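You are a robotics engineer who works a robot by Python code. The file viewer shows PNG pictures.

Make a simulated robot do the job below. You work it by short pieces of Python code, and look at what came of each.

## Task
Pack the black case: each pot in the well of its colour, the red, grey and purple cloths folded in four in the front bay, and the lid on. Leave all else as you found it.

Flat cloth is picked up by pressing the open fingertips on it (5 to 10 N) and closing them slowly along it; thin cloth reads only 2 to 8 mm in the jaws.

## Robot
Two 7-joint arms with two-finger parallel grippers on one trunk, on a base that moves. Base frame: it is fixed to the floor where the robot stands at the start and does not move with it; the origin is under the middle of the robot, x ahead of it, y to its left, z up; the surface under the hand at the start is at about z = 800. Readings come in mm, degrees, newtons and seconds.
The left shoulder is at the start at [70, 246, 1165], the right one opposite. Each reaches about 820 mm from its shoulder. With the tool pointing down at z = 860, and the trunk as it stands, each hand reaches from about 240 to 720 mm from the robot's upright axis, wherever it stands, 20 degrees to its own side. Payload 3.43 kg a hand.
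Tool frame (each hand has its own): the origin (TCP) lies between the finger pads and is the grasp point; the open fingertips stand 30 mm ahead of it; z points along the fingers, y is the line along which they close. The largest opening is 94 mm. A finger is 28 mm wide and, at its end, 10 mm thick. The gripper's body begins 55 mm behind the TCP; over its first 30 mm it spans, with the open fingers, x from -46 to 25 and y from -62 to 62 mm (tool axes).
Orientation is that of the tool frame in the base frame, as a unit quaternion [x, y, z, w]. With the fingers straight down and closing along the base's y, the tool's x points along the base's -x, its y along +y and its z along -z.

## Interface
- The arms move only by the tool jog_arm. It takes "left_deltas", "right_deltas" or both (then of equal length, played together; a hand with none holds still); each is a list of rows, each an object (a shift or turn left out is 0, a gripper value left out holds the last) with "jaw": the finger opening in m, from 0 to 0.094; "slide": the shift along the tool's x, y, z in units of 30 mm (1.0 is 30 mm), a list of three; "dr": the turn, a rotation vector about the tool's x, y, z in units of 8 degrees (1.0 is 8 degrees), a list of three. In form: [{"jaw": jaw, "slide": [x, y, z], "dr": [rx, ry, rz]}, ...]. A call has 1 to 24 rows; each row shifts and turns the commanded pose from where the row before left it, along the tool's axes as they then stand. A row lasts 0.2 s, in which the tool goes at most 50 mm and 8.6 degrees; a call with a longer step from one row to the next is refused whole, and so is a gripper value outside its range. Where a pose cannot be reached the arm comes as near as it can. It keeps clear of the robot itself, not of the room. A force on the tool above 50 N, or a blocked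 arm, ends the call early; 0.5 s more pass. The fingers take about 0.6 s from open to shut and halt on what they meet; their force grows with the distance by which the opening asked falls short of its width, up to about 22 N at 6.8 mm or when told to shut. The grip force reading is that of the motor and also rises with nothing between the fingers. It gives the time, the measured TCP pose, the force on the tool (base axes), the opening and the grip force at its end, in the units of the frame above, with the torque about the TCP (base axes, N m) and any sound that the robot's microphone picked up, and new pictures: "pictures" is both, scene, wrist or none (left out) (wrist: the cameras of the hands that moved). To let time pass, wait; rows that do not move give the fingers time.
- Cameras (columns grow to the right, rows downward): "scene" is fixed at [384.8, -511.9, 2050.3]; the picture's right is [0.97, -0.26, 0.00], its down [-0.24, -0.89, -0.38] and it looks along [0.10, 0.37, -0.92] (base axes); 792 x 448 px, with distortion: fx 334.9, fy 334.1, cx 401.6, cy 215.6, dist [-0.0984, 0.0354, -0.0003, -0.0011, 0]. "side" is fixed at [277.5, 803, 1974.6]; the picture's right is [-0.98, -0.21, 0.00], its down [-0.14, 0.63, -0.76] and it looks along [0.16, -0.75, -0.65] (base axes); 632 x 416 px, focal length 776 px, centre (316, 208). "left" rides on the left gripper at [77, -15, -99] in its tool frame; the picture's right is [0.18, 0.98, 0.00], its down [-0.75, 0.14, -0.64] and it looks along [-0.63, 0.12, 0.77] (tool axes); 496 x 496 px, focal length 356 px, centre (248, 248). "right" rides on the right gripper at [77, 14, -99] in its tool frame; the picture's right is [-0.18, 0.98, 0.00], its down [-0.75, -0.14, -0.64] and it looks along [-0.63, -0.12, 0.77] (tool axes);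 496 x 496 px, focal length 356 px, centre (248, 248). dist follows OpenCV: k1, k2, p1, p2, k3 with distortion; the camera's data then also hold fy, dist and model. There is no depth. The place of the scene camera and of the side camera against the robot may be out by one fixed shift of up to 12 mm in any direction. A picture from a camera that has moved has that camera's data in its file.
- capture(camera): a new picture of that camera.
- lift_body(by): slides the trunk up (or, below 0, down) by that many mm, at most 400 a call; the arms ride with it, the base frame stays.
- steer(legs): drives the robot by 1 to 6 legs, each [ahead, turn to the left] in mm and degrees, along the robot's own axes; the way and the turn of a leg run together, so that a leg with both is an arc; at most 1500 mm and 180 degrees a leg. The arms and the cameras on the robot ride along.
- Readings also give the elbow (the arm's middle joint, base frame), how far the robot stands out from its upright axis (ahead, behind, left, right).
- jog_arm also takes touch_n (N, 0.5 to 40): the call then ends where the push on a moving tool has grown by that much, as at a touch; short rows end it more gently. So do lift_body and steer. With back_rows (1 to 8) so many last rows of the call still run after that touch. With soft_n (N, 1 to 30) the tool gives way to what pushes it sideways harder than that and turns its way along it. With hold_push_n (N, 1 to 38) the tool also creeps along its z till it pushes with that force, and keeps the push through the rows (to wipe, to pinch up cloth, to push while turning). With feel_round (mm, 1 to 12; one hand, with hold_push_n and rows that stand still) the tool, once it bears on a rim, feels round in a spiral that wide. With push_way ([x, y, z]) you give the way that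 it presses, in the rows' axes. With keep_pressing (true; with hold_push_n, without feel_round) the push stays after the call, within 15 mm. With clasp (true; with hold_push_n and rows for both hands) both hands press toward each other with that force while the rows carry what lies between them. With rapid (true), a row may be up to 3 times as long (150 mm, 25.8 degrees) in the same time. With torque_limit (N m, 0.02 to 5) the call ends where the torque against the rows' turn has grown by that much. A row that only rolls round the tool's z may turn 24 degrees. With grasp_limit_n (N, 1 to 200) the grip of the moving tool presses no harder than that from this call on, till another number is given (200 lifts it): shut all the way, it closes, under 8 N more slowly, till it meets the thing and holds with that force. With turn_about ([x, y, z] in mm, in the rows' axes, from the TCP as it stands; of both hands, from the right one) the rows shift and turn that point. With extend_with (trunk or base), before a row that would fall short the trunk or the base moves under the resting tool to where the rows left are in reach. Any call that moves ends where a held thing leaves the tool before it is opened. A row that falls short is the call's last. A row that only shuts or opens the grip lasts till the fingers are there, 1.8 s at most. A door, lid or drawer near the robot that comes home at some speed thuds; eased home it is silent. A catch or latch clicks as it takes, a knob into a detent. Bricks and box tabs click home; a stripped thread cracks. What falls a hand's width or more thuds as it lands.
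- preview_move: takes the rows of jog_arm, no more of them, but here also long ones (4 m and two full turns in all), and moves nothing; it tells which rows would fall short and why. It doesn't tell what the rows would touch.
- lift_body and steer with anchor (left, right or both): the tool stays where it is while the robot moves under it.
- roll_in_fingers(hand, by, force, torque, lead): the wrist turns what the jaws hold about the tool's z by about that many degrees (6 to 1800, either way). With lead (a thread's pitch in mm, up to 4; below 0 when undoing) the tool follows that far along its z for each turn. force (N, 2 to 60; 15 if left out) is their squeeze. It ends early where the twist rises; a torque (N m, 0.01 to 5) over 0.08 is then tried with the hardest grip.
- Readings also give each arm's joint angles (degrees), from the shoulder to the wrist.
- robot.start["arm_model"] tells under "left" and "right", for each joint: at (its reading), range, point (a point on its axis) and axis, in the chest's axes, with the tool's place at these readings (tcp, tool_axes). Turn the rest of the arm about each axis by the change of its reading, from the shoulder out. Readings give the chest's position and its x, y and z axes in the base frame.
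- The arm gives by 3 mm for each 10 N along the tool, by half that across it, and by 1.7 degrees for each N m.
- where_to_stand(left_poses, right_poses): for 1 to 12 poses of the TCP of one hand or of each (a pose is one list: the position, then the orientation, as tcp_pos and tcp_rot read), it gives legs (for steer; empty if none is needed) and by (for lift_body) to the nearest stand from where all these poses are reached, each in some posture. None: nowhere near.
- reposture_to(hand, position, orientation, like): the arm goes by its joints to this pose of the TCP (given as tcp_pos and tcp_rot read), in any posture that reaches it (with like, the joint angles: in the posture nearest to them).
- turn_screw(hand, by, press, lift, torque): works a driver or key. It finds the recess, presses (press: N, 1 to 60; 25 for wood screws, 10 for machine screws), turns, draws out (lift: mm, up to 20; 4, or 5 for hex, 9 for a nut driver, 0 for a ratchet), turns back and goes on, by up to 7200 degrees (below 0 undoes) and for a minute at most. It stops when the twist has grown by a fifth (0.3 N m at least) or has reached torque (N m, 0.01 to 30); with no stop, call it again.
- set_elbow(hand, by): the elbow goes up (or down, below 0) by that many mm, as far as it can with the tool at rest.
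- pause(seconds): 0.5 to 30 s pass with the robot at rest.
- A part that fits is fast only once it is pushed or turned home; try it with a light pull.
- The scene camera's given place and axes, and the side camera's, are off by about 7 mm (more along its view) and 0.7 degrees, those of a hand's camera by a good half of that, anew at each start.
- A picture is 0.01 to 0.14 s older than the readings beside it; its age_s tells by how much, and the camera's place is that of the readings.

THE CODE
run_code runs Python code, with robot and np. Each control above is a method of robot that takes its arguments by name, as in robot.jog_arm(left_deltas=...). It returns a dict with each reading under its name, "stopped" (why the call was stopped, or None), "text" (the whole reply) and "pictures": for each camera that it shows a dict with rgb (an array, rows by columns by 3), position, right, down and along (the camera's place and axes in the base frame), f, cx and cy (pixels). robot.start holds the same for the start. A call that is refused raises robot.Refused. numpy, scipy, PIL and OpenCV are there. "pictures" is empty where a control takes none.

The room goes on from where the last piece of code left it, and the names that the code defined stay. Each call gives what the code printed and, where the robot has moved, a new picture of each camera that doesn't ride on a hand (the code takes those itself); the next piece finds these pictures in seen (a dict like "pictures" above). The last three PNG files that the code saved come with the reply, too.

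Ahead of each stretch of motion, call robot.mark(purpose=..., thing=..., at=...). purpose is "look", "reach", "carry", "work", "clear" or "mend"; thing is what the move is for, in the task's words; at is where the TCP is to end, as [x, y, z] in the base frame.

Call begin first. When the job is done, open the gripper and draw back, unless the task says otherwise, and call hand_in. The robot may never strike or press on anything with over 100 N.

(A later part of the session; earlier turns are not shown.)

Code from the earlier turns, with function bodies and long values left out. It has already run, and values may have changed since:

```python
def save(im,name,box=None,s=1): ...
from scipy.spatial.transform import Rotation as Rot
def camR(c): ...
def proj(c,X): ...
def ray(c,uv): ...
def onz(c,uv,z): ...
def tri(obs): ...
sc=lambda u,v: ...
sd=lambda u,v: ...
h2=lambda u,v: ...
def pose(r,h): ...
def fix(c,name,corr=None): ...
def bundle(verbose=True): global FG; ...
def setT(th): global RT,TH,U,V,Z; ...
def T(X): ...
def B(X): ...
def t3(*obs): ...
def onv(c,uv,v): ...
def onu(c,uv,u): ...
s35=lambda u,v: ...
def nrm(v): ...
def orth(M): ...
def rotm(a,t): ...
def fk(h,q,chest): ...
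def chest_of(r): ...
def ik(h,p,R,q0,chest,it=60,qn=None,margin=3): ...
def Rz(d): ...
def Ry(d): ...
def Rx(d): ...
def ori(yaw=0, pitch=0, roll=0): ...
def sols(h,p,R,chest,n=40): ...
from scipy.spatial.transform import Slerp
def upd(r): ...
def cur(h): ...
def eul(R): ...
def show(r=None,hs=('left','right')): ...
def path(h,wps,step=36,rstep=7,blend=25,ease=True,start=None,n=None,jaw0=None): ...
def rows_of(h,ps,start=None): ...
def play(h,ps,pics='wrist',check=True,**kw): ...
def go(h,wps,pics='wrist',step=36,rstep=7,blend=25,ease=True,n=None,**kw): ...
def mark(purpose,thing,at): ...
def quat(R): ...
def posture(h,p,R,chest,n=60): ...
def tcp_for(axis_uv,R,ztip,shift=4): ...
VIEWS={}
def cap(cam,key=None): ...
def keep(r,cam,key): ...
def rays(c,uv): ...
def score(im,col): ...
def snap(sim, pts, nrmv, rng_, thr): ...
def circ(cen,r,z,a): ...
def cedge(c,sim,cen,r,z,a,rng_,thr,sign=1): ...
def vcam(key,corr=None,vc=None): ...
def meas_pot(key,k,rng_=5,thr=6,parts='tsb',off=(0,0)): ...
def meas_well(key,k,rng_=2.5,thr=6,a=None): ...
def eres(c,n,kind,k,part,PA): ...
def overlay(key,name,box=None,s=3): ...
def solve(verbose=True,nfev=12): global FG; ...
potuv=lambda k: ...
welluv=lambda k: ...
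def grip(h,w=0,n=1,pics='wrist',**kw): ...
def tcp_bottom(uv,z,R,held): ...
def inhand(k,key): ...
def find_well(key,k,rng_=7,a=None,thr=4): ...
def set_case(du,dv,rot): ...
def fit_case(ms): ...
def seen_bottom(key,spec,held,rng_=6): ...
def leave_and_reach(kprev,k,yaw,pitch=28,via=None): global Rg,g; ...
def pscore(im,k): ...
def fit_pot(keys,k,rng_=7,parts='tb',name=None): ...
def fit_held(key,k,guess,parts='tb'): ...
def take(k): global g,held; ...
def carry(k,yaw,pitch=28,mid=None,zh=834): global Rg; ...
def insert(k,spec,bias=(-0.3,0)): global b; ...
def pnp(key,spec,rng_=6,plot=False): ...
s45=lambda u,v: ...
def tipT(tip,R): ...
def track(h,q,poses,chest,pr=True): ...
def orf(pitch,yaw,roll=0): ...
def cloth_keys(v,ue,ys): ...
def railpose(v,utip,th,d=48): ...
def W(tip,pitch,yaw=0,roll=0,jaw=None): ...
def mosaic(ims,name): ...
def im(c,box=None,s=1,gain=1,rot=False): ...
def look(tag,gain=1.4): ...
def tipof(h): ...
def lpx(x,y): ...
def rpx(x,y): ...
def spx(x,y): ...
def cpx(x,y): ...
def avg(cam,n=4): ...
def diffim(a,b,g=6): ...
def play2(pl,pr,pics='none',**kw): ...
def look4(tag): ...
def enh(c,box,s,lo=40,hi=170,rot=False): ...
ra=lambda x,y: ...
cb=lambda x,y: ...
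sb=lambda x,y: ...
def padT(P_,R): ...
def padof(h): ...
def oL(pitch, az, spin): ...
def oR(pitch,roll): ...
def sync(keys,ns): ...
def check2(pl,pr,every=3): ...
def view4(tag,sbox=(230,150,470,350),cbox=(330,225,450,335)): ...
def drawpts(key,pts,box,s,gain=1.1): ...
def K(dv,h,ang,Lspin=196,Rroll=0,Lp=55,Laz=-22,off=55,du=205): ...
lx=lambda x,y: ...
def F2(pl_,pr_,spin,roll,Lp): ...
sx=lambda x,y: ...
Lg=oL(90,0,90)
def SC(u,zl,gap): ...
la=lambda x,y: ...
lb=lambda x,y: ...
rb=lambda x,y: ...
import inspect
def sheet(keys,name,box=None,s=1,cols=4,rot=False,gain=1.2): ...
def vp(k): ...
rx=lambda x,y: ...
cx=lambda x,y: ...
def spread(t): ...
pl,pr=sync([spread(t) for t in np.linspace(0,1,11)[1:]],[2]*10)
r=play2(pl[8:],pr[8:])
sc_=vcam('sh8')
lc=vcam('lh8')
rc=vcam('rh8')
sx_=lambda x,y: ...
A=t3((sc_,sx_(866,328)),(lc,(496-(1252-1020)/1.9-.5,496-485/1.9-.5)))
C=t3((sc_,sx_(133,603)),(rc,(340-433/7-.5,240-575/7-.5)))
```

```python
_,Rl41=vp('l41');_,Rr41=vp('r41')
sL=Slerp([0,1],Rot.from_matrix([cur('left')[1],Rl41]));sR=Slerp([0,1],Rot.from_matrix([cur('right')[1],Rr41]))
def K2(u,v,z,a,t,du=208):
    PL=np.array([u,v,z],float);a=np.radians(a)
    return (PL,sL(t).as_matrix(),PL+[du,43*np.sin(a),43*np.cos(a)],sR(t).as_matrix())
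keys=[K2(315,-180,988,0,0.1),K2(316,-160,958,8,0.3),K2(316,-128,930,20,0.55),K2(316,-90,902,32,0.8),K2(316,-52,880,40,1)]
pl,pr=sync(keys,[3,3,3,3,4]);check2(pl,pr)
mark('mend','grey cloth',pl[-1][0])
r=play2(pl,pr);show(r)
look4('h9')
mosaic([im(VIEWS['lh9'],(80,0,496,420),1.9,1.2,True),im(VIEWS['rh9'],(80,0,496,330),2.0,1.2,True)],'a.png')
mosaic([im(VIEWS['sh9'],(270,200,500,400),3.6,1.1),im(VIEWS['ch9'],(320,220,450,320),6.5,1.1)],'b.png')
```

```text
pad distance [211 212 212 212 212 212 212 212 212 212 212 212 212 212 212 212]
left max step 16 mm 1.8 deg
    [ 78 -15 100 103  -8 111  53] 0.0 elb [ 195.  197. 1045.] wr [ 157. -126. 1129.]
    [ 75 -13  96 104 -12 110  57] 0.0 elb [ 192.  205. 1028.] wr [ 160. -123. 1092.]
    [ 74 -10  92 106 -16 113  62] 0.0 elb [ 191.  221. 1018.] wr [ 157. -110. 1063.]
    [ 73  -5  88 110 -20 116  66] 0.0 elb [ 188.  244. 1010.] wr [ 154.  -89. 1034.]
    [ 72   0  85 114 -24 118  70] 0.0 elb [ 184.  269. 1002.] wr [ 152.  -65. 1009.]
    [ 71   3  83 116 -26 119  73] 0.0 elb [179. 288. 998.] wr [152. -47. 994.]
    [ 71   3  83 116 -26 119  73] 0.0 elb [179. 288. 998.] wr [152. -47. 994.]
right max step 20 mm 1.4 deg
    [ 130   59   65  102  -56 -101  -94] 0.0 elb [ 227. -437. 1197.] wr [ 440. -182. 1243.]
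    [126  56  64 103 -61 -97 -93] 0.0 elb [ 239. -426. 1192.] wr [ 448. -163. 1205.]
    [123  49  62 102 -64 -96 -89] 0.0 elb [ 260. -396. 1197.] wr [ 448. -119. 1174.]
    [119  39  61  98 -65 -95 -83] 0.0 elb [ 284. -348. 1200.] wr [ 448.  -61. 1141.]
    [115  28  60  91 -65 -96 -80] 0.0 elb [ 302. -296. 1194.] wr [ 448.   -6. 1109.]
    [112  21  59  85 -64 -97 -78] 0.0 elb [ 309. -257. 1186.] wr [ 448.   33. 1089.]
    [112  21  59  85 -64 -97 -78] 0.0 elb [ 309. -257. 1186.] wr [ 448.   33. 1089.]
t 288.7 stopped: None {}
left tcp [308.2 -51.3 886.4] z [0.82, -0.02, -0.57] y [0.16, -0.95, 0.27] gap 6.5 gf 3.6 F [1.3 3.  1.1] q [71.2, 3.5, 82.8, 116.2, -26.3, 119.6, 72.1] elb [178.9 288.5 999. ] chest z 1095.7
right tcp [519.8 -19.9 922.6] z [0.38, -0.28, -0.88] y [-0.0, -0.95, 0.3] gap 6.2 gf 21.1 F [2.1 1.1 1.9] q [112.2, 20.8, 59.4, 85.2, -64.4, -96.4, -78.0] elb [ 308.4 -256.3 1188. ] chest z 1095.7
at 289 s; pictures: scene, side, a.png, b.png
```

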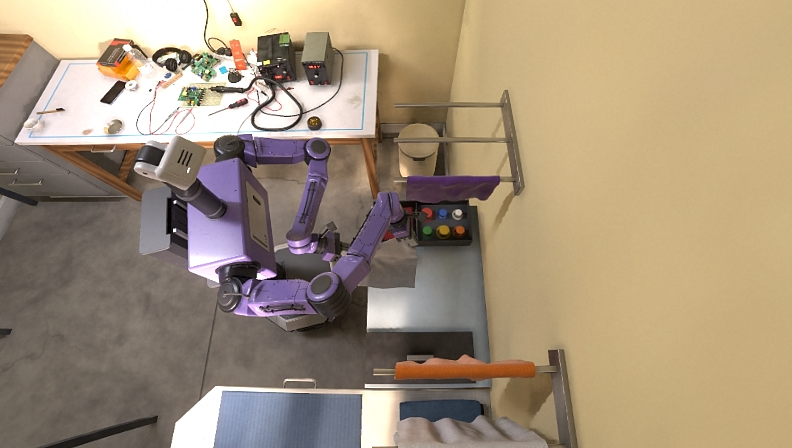

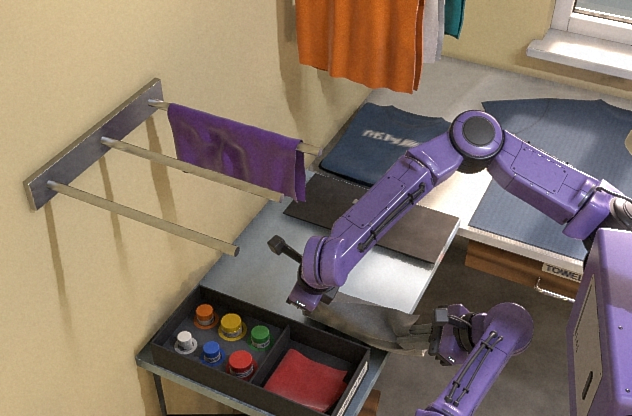

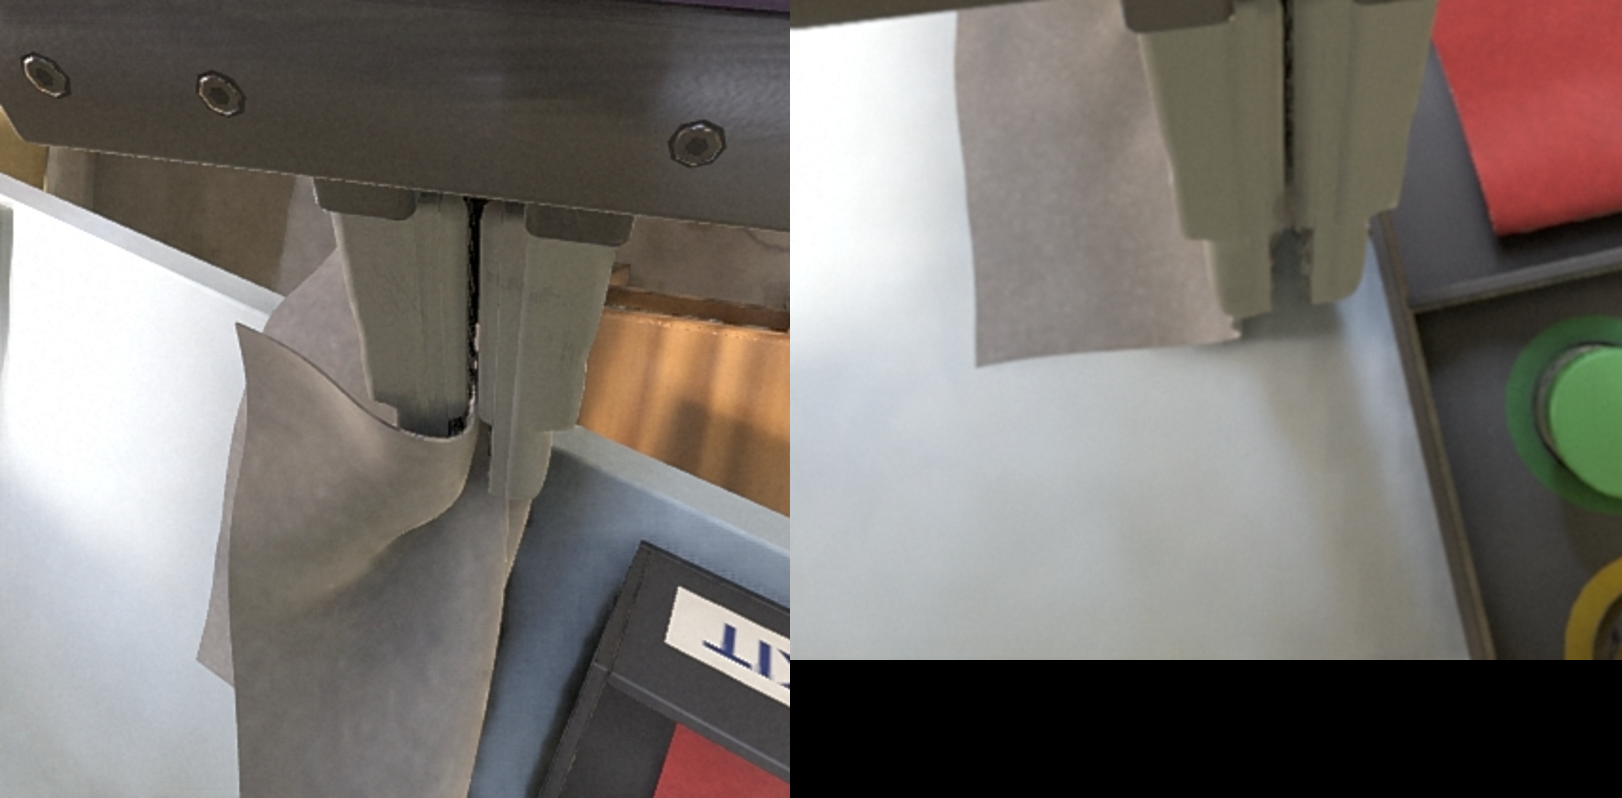

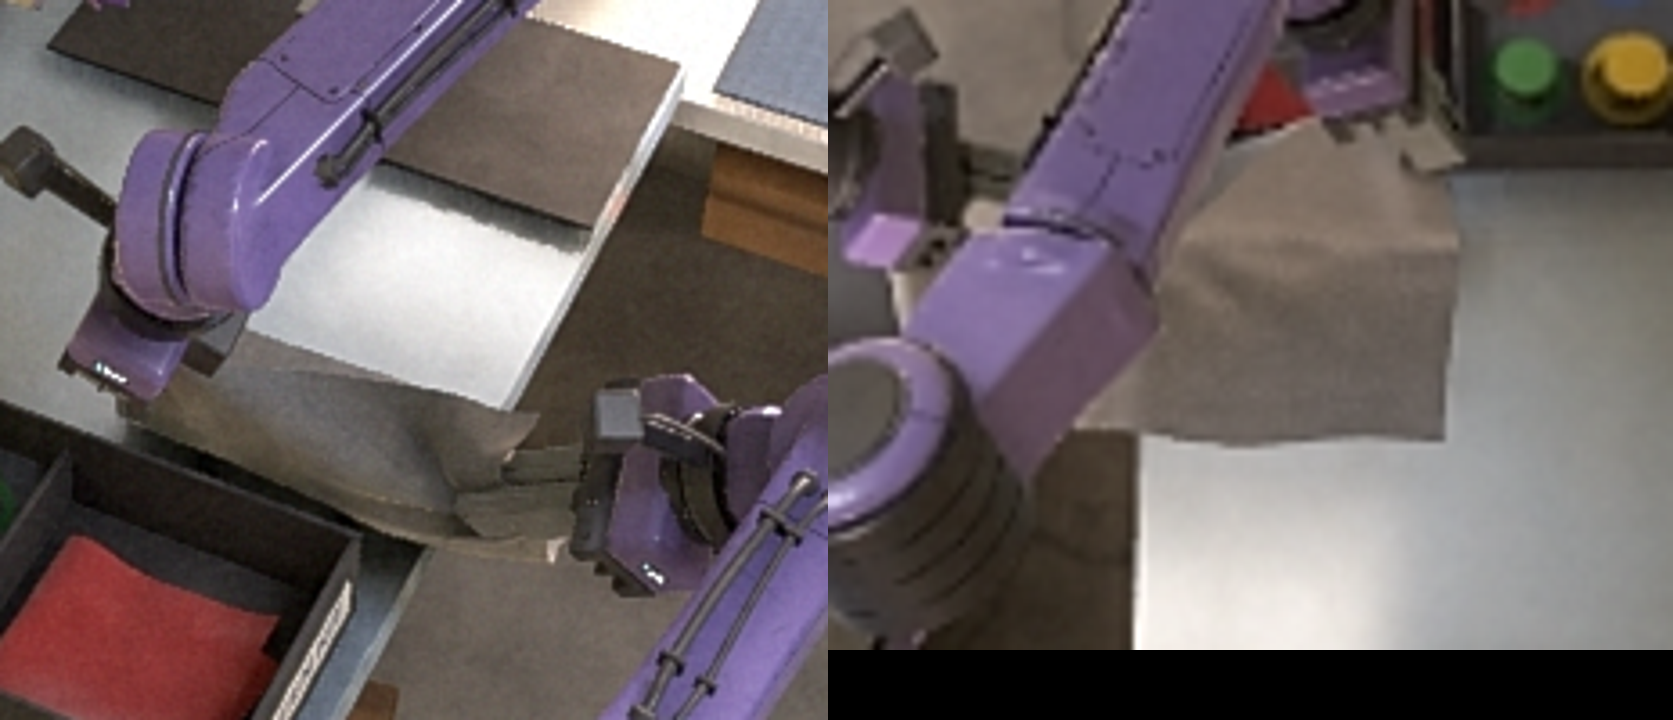

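```python
look4('h10')
lc=vcam('lh9');rc=vcam('rh9');cc=vcam('ch9');sc_=vcam('sh9')
print('C',t3((rc,(402,146)),(lc,(391.8,72.1))),T(onz(rc,(402,146),802)),T(onz(cc,(320+(1445-828)/6.5-.5,220+440/6.5-.5),802)))
for x,y in[(1140,432),(1230,446),(1330,435),(1080,428)]: print('hem',T(onz(cc,(320+(x-828)/6.5-.5,220+y/6.5-.5),802)))
for x,y in[(265,332),(240,400),(215,580)]: print('hem l',T(onz(lc,(496-x/1.9-.5,420-y/1.9-.5),802)))
print('tail',T(onz(rc,(496-(1240-790)/2,330-338/2),802)))
mosaic([im(VIEWS['lh10'],(280,180,420,400),5,1.5,True),im(VIEWS['l41'],(280,180,420,400),5,1.5,True)],'a.png')
```

```text
C (array([ 531.3, -167.6,  801.8]), [array([ 1.3, -0.2]), array([-1.1, -0.1])]) [ 531.4 -166.4  802. ] [ 531.1 -168.9  802. ]
hem [ 359.1 -163.4  802. ]
hem [ 410.2 -171.5  802. ]
hem [ 466.4 -165.6  802. ]
hem [ 325.  -161.1  802. ]
hem l [ 366.6 -163.9  802. ]
hem l [ 398.3 -169.8  802. ]
hem l [ 485.  -166.5  802. ]
tail [540.  -66.7 802. ]
at 293 s; pictures: a.png
```

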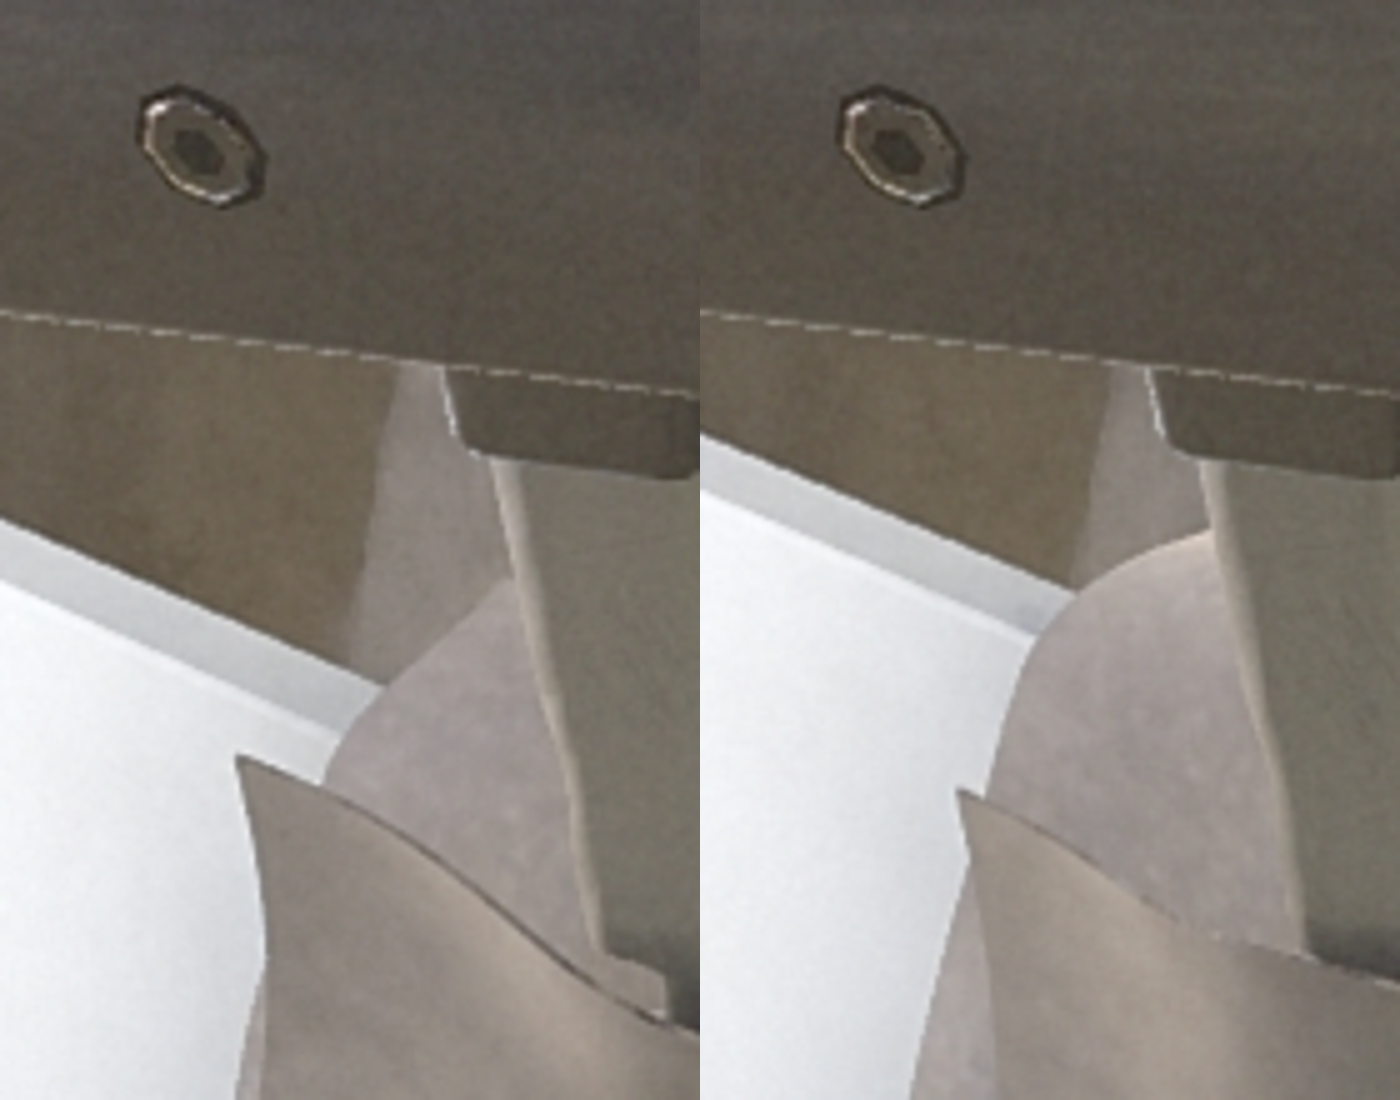

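```python
_,Rl42=vp('l42');_,Rr42=vp('r42')
sL=Slerp([0,1],Rot.from_matrix([cur('left')[1],Rl42]));sR=Slerp([0,1],Rot.from_matrix([cur('right')[1],Rr42]))
def K3(a,b,t): return (np.array(a,float),sL(t).as_matrix(),np.array(b,float),sR(t).as_matrix())
keys=[K3((314,-50,867),(525,-48,918),0.2),K3((313,-74,856),(526,-106,898),0.5),K3((312,-90,839),(527,-138,864),0.8),K3((311,-98,824),(527,-152,837),1)]
pl,pr=sync(keys,[4,5,5,5]);check2(pl,pr,4)
mark('mend','grey cloth',pl[-1][0])
r=play2(pl,pr);show(r)
look4('h11')
mosaic([im(VIEWS['lh11'],(80,0,496,360),2.1,1.3,True),im(VIEWS['rh11'],(80,0,496,330),2.0,1.2,True)],'a.png')
mosaic([im(VIEWS['sh11'],(270,220,500,400),3.6,1.1),im(VIEWS['ch11'],(320,220,450,320),6.5,1.1)],'b.png')
```

```text
pad distance [213 215 216 217 218 218 219 219 219 220 221 221 221 222 222 222 223 223 223]
left max step 7 mm 6.0 deg
    [ 73   3  81 116 -26 120  69] 0.0 elb [ 181.  286. 1005.] wr [150. -48. 989.]
    [ 79  -1  74 114 -24 120  57] 0.0 elb [ 192.  270. 1034.] wr [143. -56. 968.]
    [ 86  -9  67 109 -21 120  43] 0.0 elb [ 199.  228. 1063.] wr [135. -81. 948.]
    [ 90 -16  61 105 -17 117  29] 0.0 elb [ 199.  195. 1083.] wr [129. -91. 922.]
    [ 91 -20  57 103 -17 116  17] 0.0 elb [ 196.  178. 1086.] wr [125. -93. 901.]
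    [ 90 -20  56 103 -20 116   9] 0.0 elb [ 196.  178. 1078.] wr [123. -92. 892.]
right max step 15 mm 3.8 deg
    [112  24  60  87 -66 -94 -79] 0.0 elb [ 307. -272. 1187.] wr [ 448.   19. 1096.]
    [112  39  63  97 -73 -82 -83] 0.0 elb [ 295. -343. 1175.] wr [ 450.  -55. 1102.]
    [108  56  65 105 -80 -66 -93] 0.0 elb [ 260. -421. 1140.] wr [ 450. -151. 1078.]
    [ 101   68   67  106  -79  -47 -109] 0.0 elb [ 227. -462. 1109.] wr [ 451. -224. 1032.]
    [  93   73   69  104  -67  -33 -130] 0.0 elb [ 209. -477. 1090.] wr [ 452. -269.  987.]
    [  87   74   72  102  -56  -29 -143] 0.0 elb [ 204. -480. 1082.] wr [ 452. -285.  966.]
t 297.7 stopped: None {}
left tcp [301.2 -97.5 827.7] z [0.94, -0.03, -0.34] y [-0.34, -0.16, -0.93] gap 6.2 gf 3.1 F [1.8 3.8 1.6] q [82.6, -15.7, 59.1, 102.9, -28.8, 118.3, 0.7] elb [ 194.7  198.7 1047. ] chest z 1096.5
right tcp [ 523.7 -159.8  843.7] z [0.38, 0.66, -0.65] y [-0.01, -0.7, -0.72] gap 6.2 gf 21.7 F [ 0.6  0.4 -0.1] q [86.9, 73.7, 72.7, 101.8, -56.3, -29.1, -142.6] elb [ 203.9 -480.4 1082. ] chest z 1096.5
at 298 s; pictures: scene, side, a.png, b.png
```

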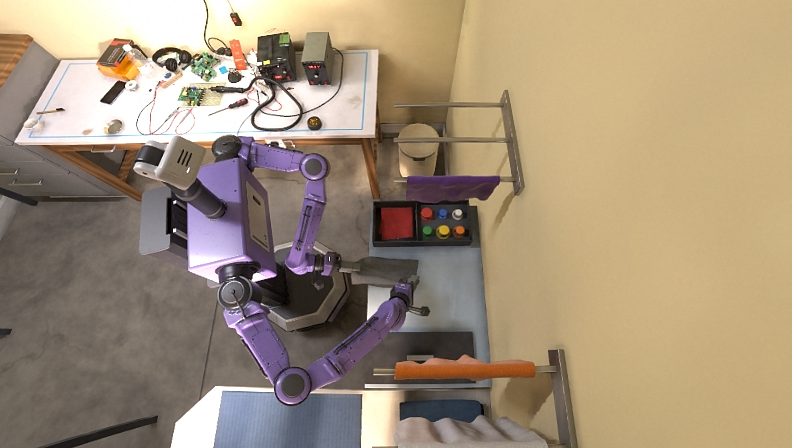

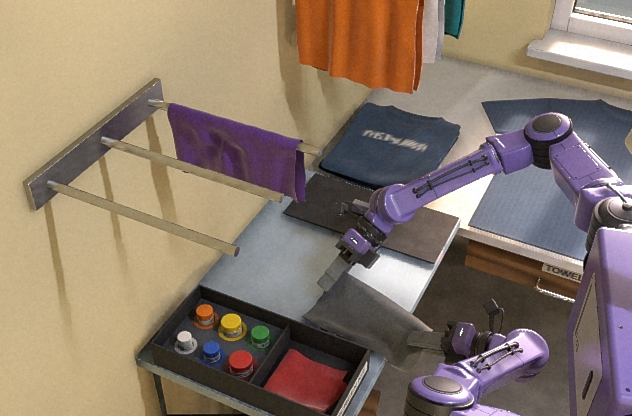

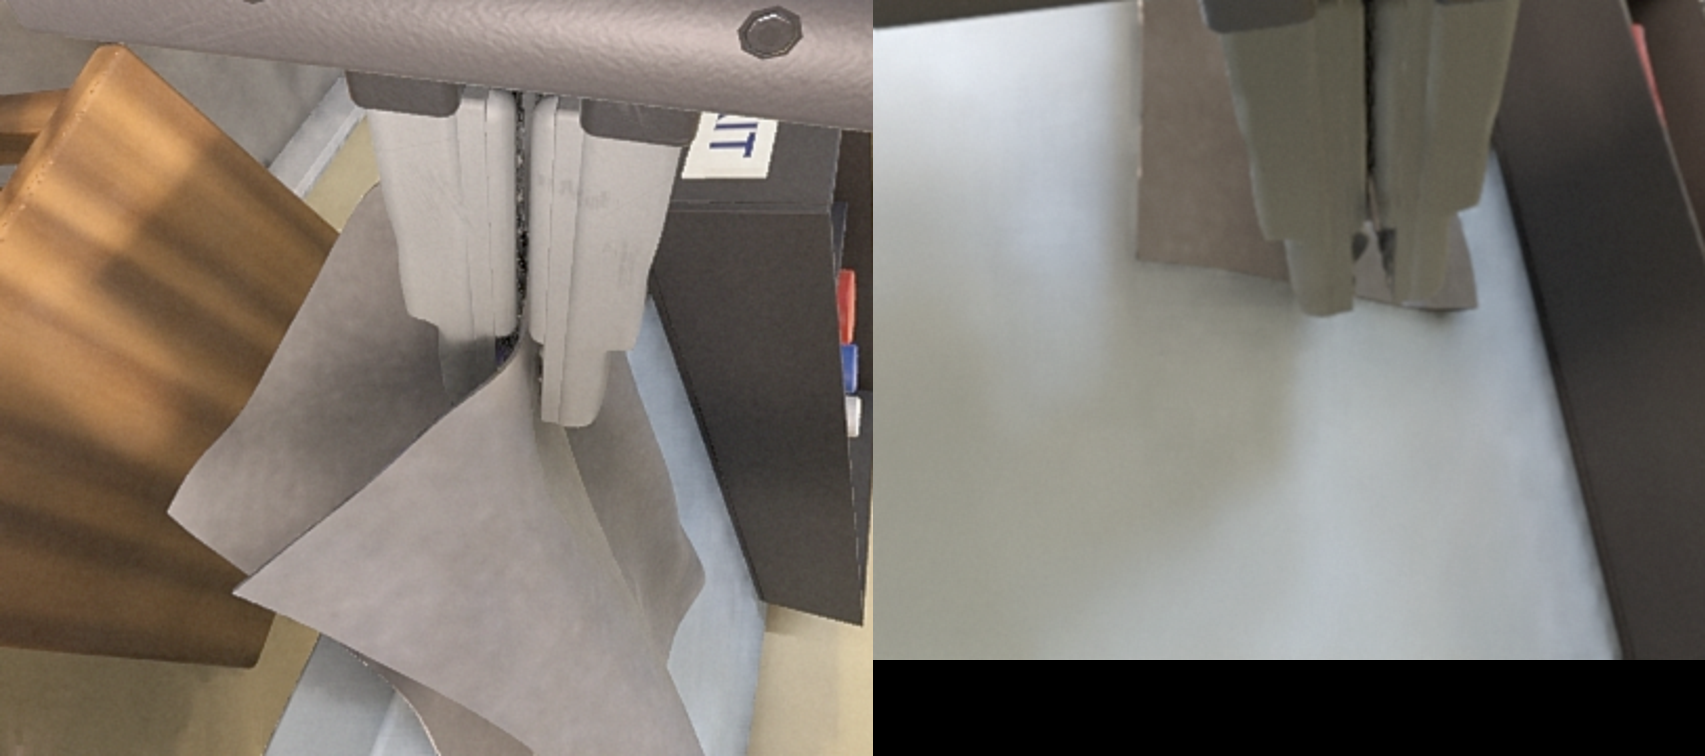

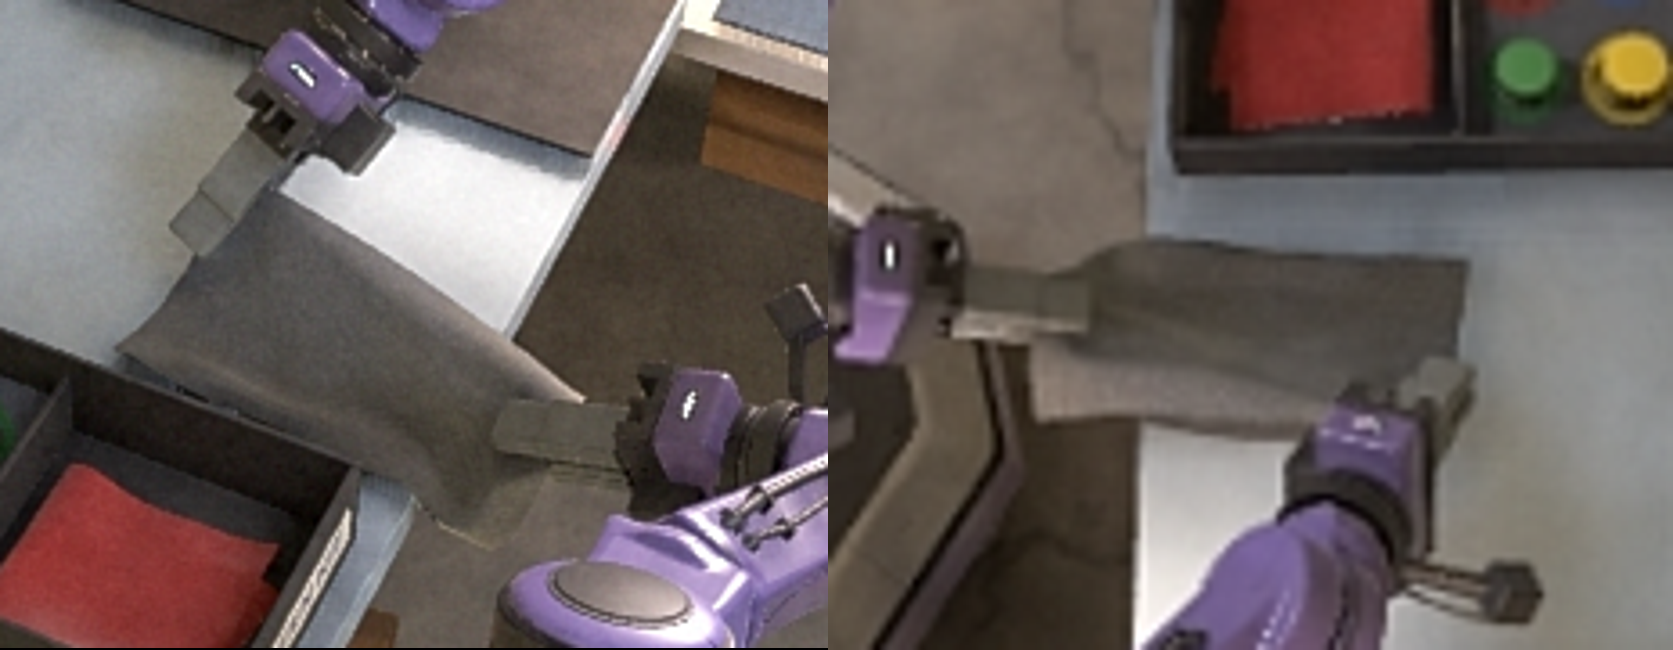

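```python
lc=vcam('lh11');rc=vcam('rh11');cc=vcam('ch11');sc_=vcam('sh11')
lx=lambda x,y:(496-x/2.1-.5,360-y/2.1-.5); rx=lambda x,y:(496-(x-873)/2-.5,330-y/2-.5); cx=lambda x,y:(320+(x-828)/6.5-.5,220+y/6.5-.5)
print('C',T(onz(rc,rx(1137,260),802)),'fold far',T(onz(rc,rx(1478,308),808)),T(onz(cc,cx(1470,262),808)))
print('A?',t3((lc,lx(233,593)),(cc,cx(1037,422))))
print('B?',t3((lc,lx(168,512)),(cc,cx(1037,422))))
for u_ in(296,305,315,325,335): print(u_,'A',onu(lc,lx(233,593),u_).round(),'B',onu(lc,lx(168,512),u_).round(),'fold',onu(lc,lx(378,183),u_).round())
for x,y in[(1140,420),(1230,437),(1310,437),(1140,240),(1300,252)]: print('edge',T(onz(cc,cx(x,y),805)))
look4('h12')
mosaic([im(VIEWS['ch12'],(340,250,400,295),16,1.2),im(VIEWS['sh12'],(380,310,460,380),9,1.2)],'a.png')
```

```text
C [ 531.8 -177.2  802. ] fold far [546.7 -70.8 808. ] [547.1 -67.2 808. ]
A? (array([ 301. , -157.7,  805.6]), [array([ 1.4, -1.9]), array([ 0. , -0.2])])
B? (array([ 298.3, -152.9,  788.8]), [array([ 5.3, -6.4]), array([ 0. , -0.6])])
296 A [ 296. -158.  810.] B [ 296. -151.  792.] fold [296. -84. 792.]
305 A [ 305. -157.  802.] B [ 305. -149.  782.] fold [305. -75. 782.]
315 A [ 315. -156.  793.] B [ 315. -148.  770.] fold [315. -65. 770.]
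325 A [ 325. -155.  784.] B [ 325. -146.  759.] fold [325. -55. 759.]
335 A [ 335. -154.  774.] B [ 335. -144.  747.] fold [335. -45. 747.]
edge [ 359.3 -157.1  805. ]
edge [ 410.3 -167.   805. ]
edge [ 455.3 -167.2  805. ]
edge [355.9 -51.9 805. ]
edge [449.  -59.6 805. ]
at 302 s; pictures: a.png
```

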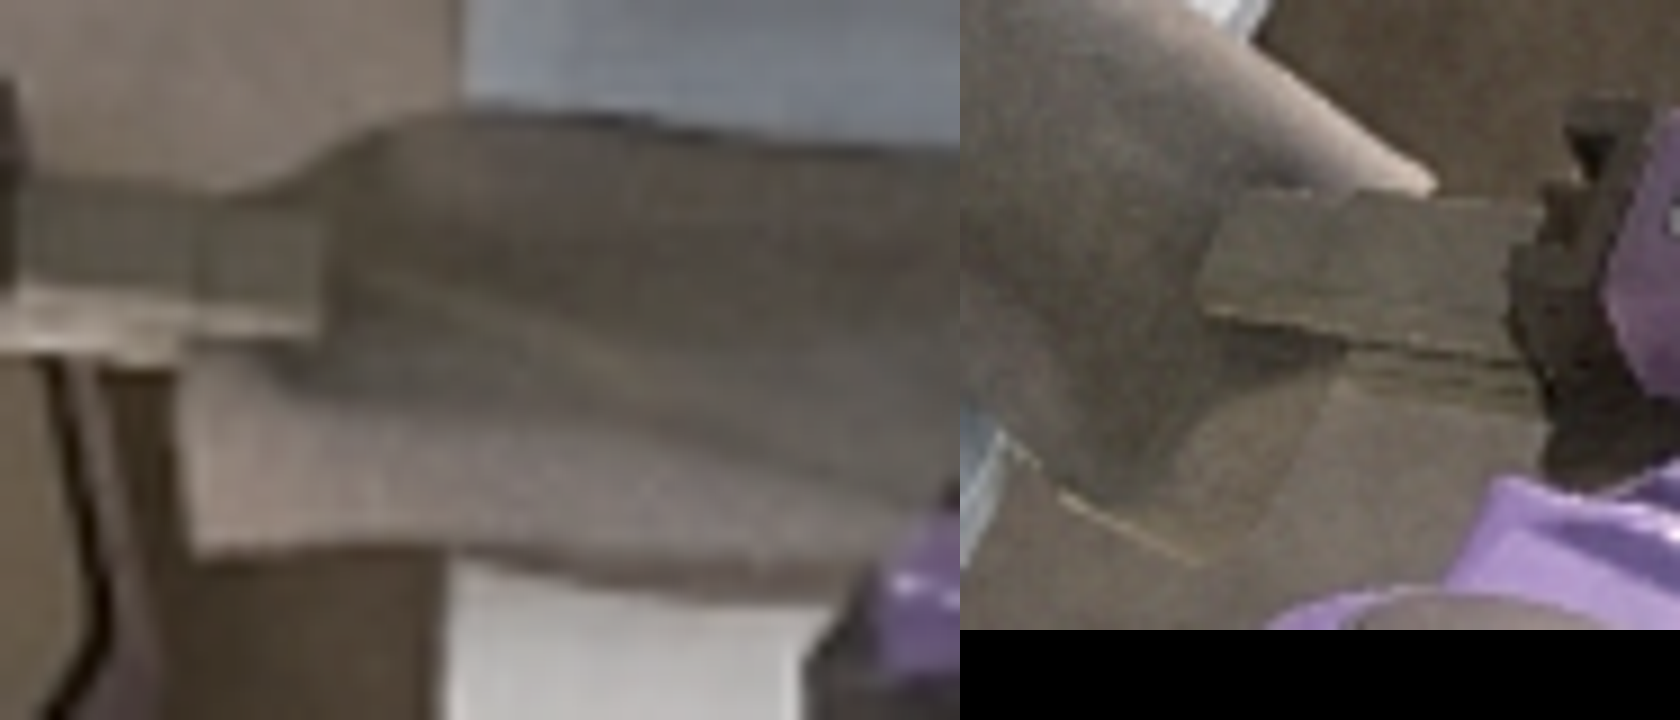

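```python
pL,RL=cur('left');pR,RR=cur('right');zl=T(RL[:,2]);zr=T(RR[:,2])
def SC2(u,zl_,gap,v=-104): return (tipT((u,v,zl_+gap/2),Lg),Lg,gap)
wl=[(pL+[0,-1,0],RL,0),(pL+[0,-1,1],RL,22),(pL-42*zl+[0,-1,-6],RL,30),SC2(280,770,70),SC2(284,738,94)]
# explicit rows: open first, then withdraw
def seg(a,b,n):
    sl=Slerp([0,1],Rot.from_matrix([a[1],b[1]]));return [(a[0]+(b[0]-a[0])*t,sl(t).as_matrix(),a[2]+(b[2]-a[2])*t) for t in np.arange(1,n+1)/n]
l0=(pL+[0,-2,0],RL,0);l1=(pL+[0,-2,0],RL,24)
pl=[(pL+[0,-1,0],RL,0),l0,l1,l1,l1]+path('left',wl[2:],start=(l1[0],RL),jaw0=24,n=13,blend=15)
r0=(pR+[0,-8,0],RR,0);r1=(pR+[0,-9,3],RR,20)
Ro=ori(88,14)
pr=[(pR+[0,-4,0],RR,0),r0,(pR+[0,-9,1],RR,20),r1,r1]+path('right',[(r1[0]-38*zr,RR,24),((500,-220,940),Slerp([0,1],Rot.from_matrix([RR,Ro]))(0.45).as_matrix(),50),((430,-245,1030),Ro,60)],start=(r1[0],RR),jaw0=20,n=13,blend=15)
check2(pl,pr,3)
```

```text
pad distance [225 226 226 226 226 232 247 261 270 277 284 286 288 291 297 306 315 320]
left max step 15 mm 3.0 deg
    [ 83 -16  59 103 -29 118   1] 0.0 elb [ 195.  198. 1046.] wr [123. -92. 893.]
    [ 82 -16  59 102 -29 118   1] 0.0 elb [ 195.  197. 1046.] wr [123. -93. 893.]
    [ 84 -18  58 106 -30 124   0] 0.0 elb [ 195.  189. 1055.] wr [100. -92. 898.]
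    [ 81 -20  56 105 -42 134  -8] 0.0 elb [ 190.  177. 1037.] wr [ 75. -95. 878.]
    [ 71 -20  52 100 -62 143 -22] 0.0 elb [177. 175. 996.] wr [  66. -101.  839.]
    [ 64 -20  49  93 -77 147 -30] 0.0 elb [161. 172. 962.] wr [  62. -104.  799.]
    [ 62 -20  48  90 -76 144 -27] 0.0 elb [156. 171. 954.] wr [  64. -104.  785.]
right max step 24 mm 8.6 deg
    [  87   74   73  102  -55  -30 -144] 0.1 elb [ 202. -482. 1082.] wr [ 452. -290.  967.]
    [  87   75   73  102  -55  -30 -144] 0.0 elb [ 199. -484. 1082.] wr [ 452. -295.  969.]
    [  93   82   73  108  -59  -38 -131] 0.1 elb [ 168. -503. 1091.] wr [ 435. -317. 1010.]
    [102  83  74 110 -65 -59 -86] 0.1 elb [ 166. -504. 1102.] wr [ 435. -304. 1077.]
    [110  82  76 111 -57 -83 -50] 0.0 elb [ 169. -502. 1114.] wr [ 431. -293. 1141.]
    [ 117   80   77  109  -40 -106  -16] 0.0 elb [ 174. -498. 1127.] wr [ 428. -290. 1198.]
    [ 120   79   77  108  -32 -114   -5] 0.0 elb [ 176. -496. 1132.] wr [ 428. -291. 1214.]
at 302 s; pictures: none, as the robot has not moved
```

```python
pl=[(pL+[0,-1,0],RL,0),l0,l1,l1,l1]+path('left',wl[2:],start=(l1[0],RL),jaw0=24,n=15,blend=15)
pr=[(pR+[0,-4,0],RR,0),r0,(pR+[0,-9,1],RR,20),r1,r1]+path('right',[(r1[0]-38*zr,RR,24),((500,-220,940),Slerp([0,1],Rot.from_matrix([RR,Ro]))(0.45).as_matrix(),50),((430,-245,1030),Ro,94)],start=(r1[0],RR),jaw0=20,n=15,blend=15)
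mark('clear','grey cloth',pl[-1][0])
r=play2(pl,pr);show(r)
look4('h13')
mosaic([im(VIEWS['lh13'],(0,0,496,400),1.8,1.3,True),im(VIEWS['rh13'],(100,0,496,300),2.1,1.2,True)],'a.png')
mosaic([im(VIEWS['sh13'],(290,250,490,400),4.2,1.1),im(VIEWS['ch13'],(330,240,440,310),7.5,1.1)],'b.png')
```

```text
t 308.2 stopped: None {}
left tcp [ 254.7 -104.4  784.5] z [1.0, 0.0, 0.0] y [0.0, -0.0, -1.0] gap 94.1 gf 0.1 F [2.8 5.4 2.4] q [49.9, -11.4, 57.5, 90.1, -85.7, 132.8, -30.5] elb [126.5 202.8 904. ] chest z 1095.8
right tcp [ 429.9 -244.7 1030.2] z [0.01, 0.24, -0.97] y [-1.0, 0.03, -0.0] gap 92.2 gf 0.1 F [ 0.2 -1.1 -0.8] q [120.9, 78.7, 75.5, 108.3, -32.4, -113.8, -4.7] elb [ 175.8 -495.8 1133. ] chest z 1095.8
at 308 s; pictures: scene, side, a.png, b.png
```

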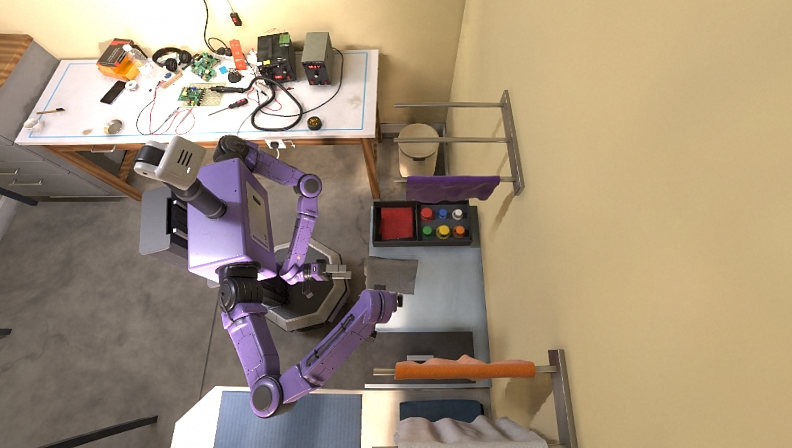

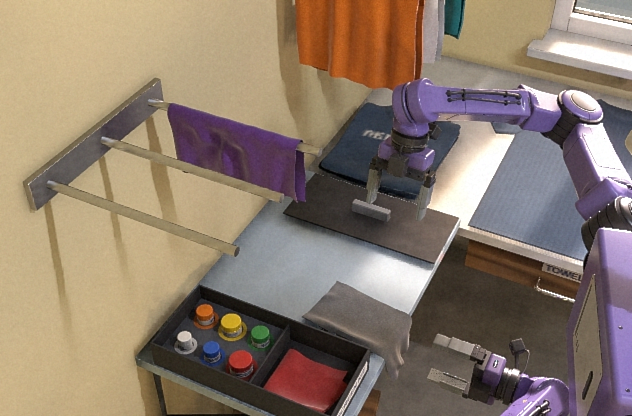

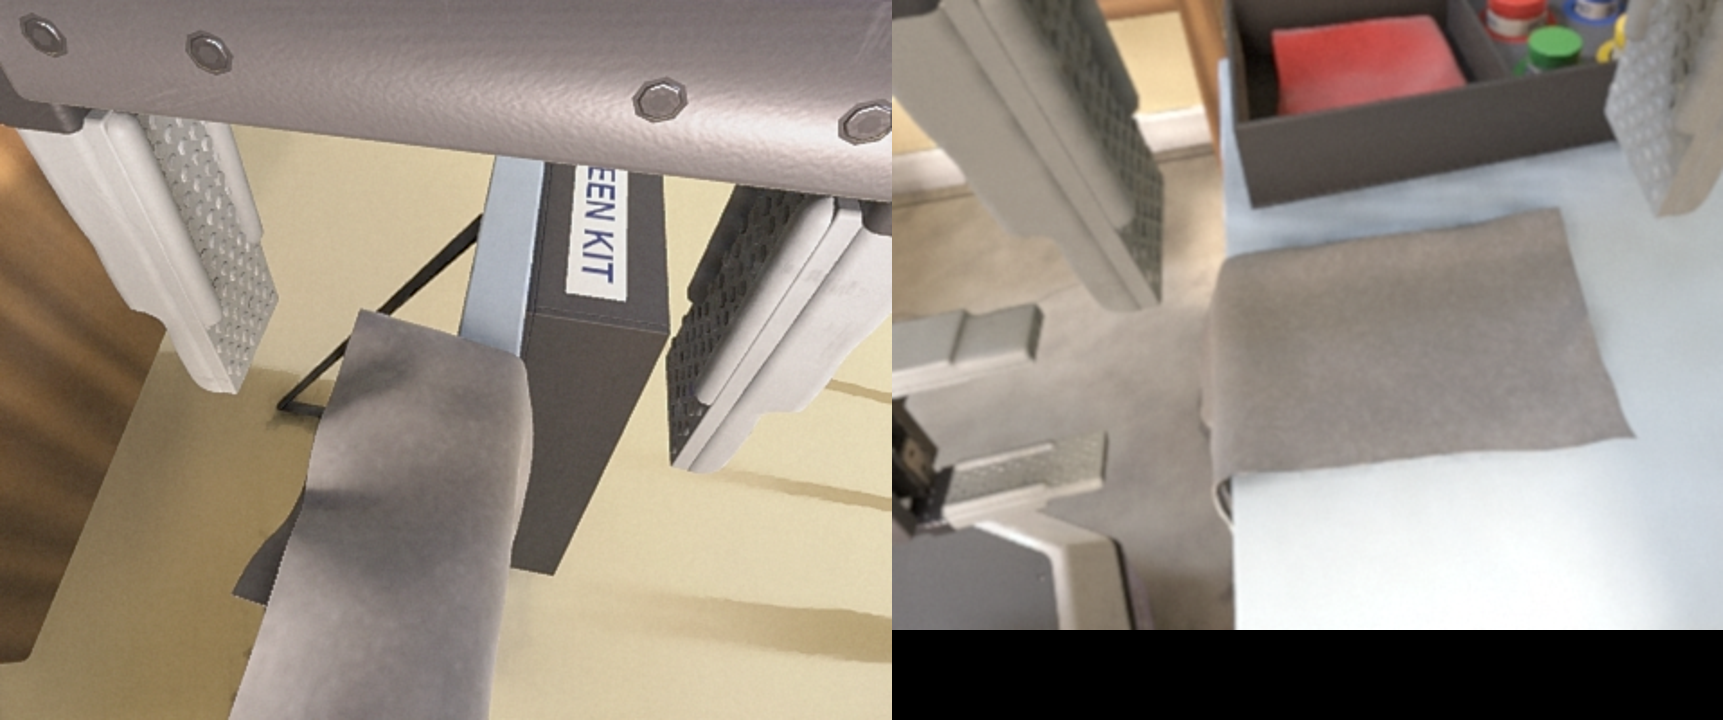

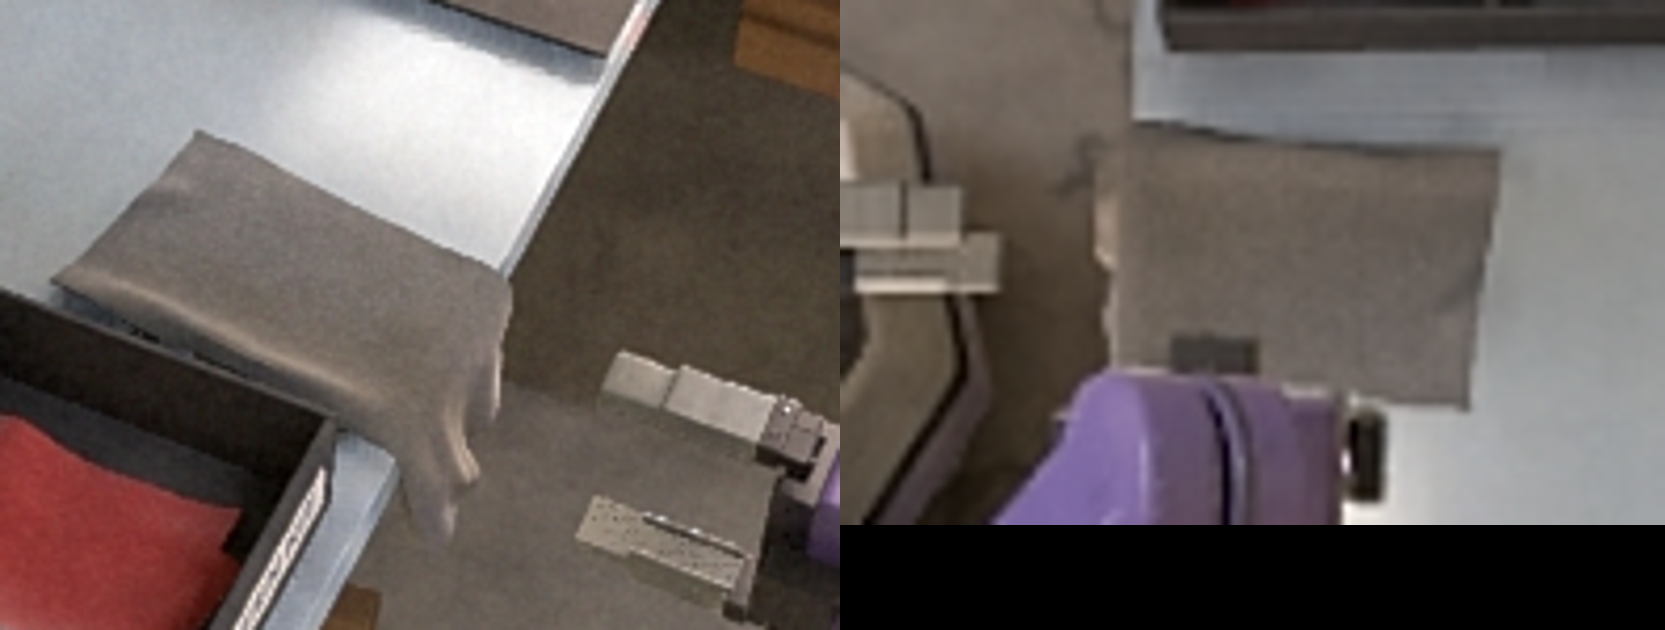

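```python
look4('h14')
mosaic([im(VIEWS['lh14'],(170,0,400,260),3.4,1.3,True),im(VIEWS['rh14'],(300,50,380,200),6,1.3,True),im(VIEWS['sh14'],(370,305,420,390),10,1.3)],'a.png')
lc=vcam('lh14');rc=vcam('rh14');cc=vcam('ch14');sc_=vcam('sh14')
lx=lambda x,y:(496-x/1.8-.5,400-y/1.8-.5); rx=lambda x,y:(496-(x-892)/2.1-.5,300-y/2.1-.5); sx_=lambda x,y:(290+x/4.2-.5,250+y/4.2-.5)
print('fold bottom',t3((lc,lx(360,310)),(sc_,sx_(448,543))))
for u_ in(335,345,355,365): print(u_,'B',onu(lc,lx(233,593),u_).round(),'fold',onu(lc,lx(360,310),u_).round(),'edge',onu(lc,lx(310,470),u_).round(),onu(lc,lx(230,718),u_).round())
print('B',t3((lc,lx(233,593)),(rc,rx(1233,527))))
print('far',T(onz(rc,rx(1635,437),805)),T(onz(rc,rx(1558,208),808)),'edge',T(onz(rc,rx(1235,473),805)),T(onz(rc,rx(1228,260),806)))
```

```text
fold bottom (array([334.5, -55.5, 744.4]), [array([-0.2, -0.4]), array([0. , 0.1])])
335 B [ 335. -148.  736.] fold [335. -55. 744.] edge [ 335. -113.  745.] [ 335. -173.  746.]
345 B [ 345. -146.  733.] fold [345. -48. 741.] edge [ 345. -109.  742.] [ 345. -173.  743.]
355 B [ 355. -144.  730.] fold [355. -41. 738.] edge [ 355. -106.  740.] [ 355. -172.  740.]
365 B [ 365. -143.  726.] fold [365. -34. 735.] edge [ 365. -102.  737.] [ 365. -172.  738.]
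B (array([ 347.9, -150.3,  729.7]), [array([ 8.3, -9.3]), array([0.6, 5.7])])
far [ 526.2 -198.2  805. ] [544.2 -67.  808. ] edge [ 362.9 -172.5  805. ] [363.4 -55.1 806. ]
at 308 s; pictures: a.png
```

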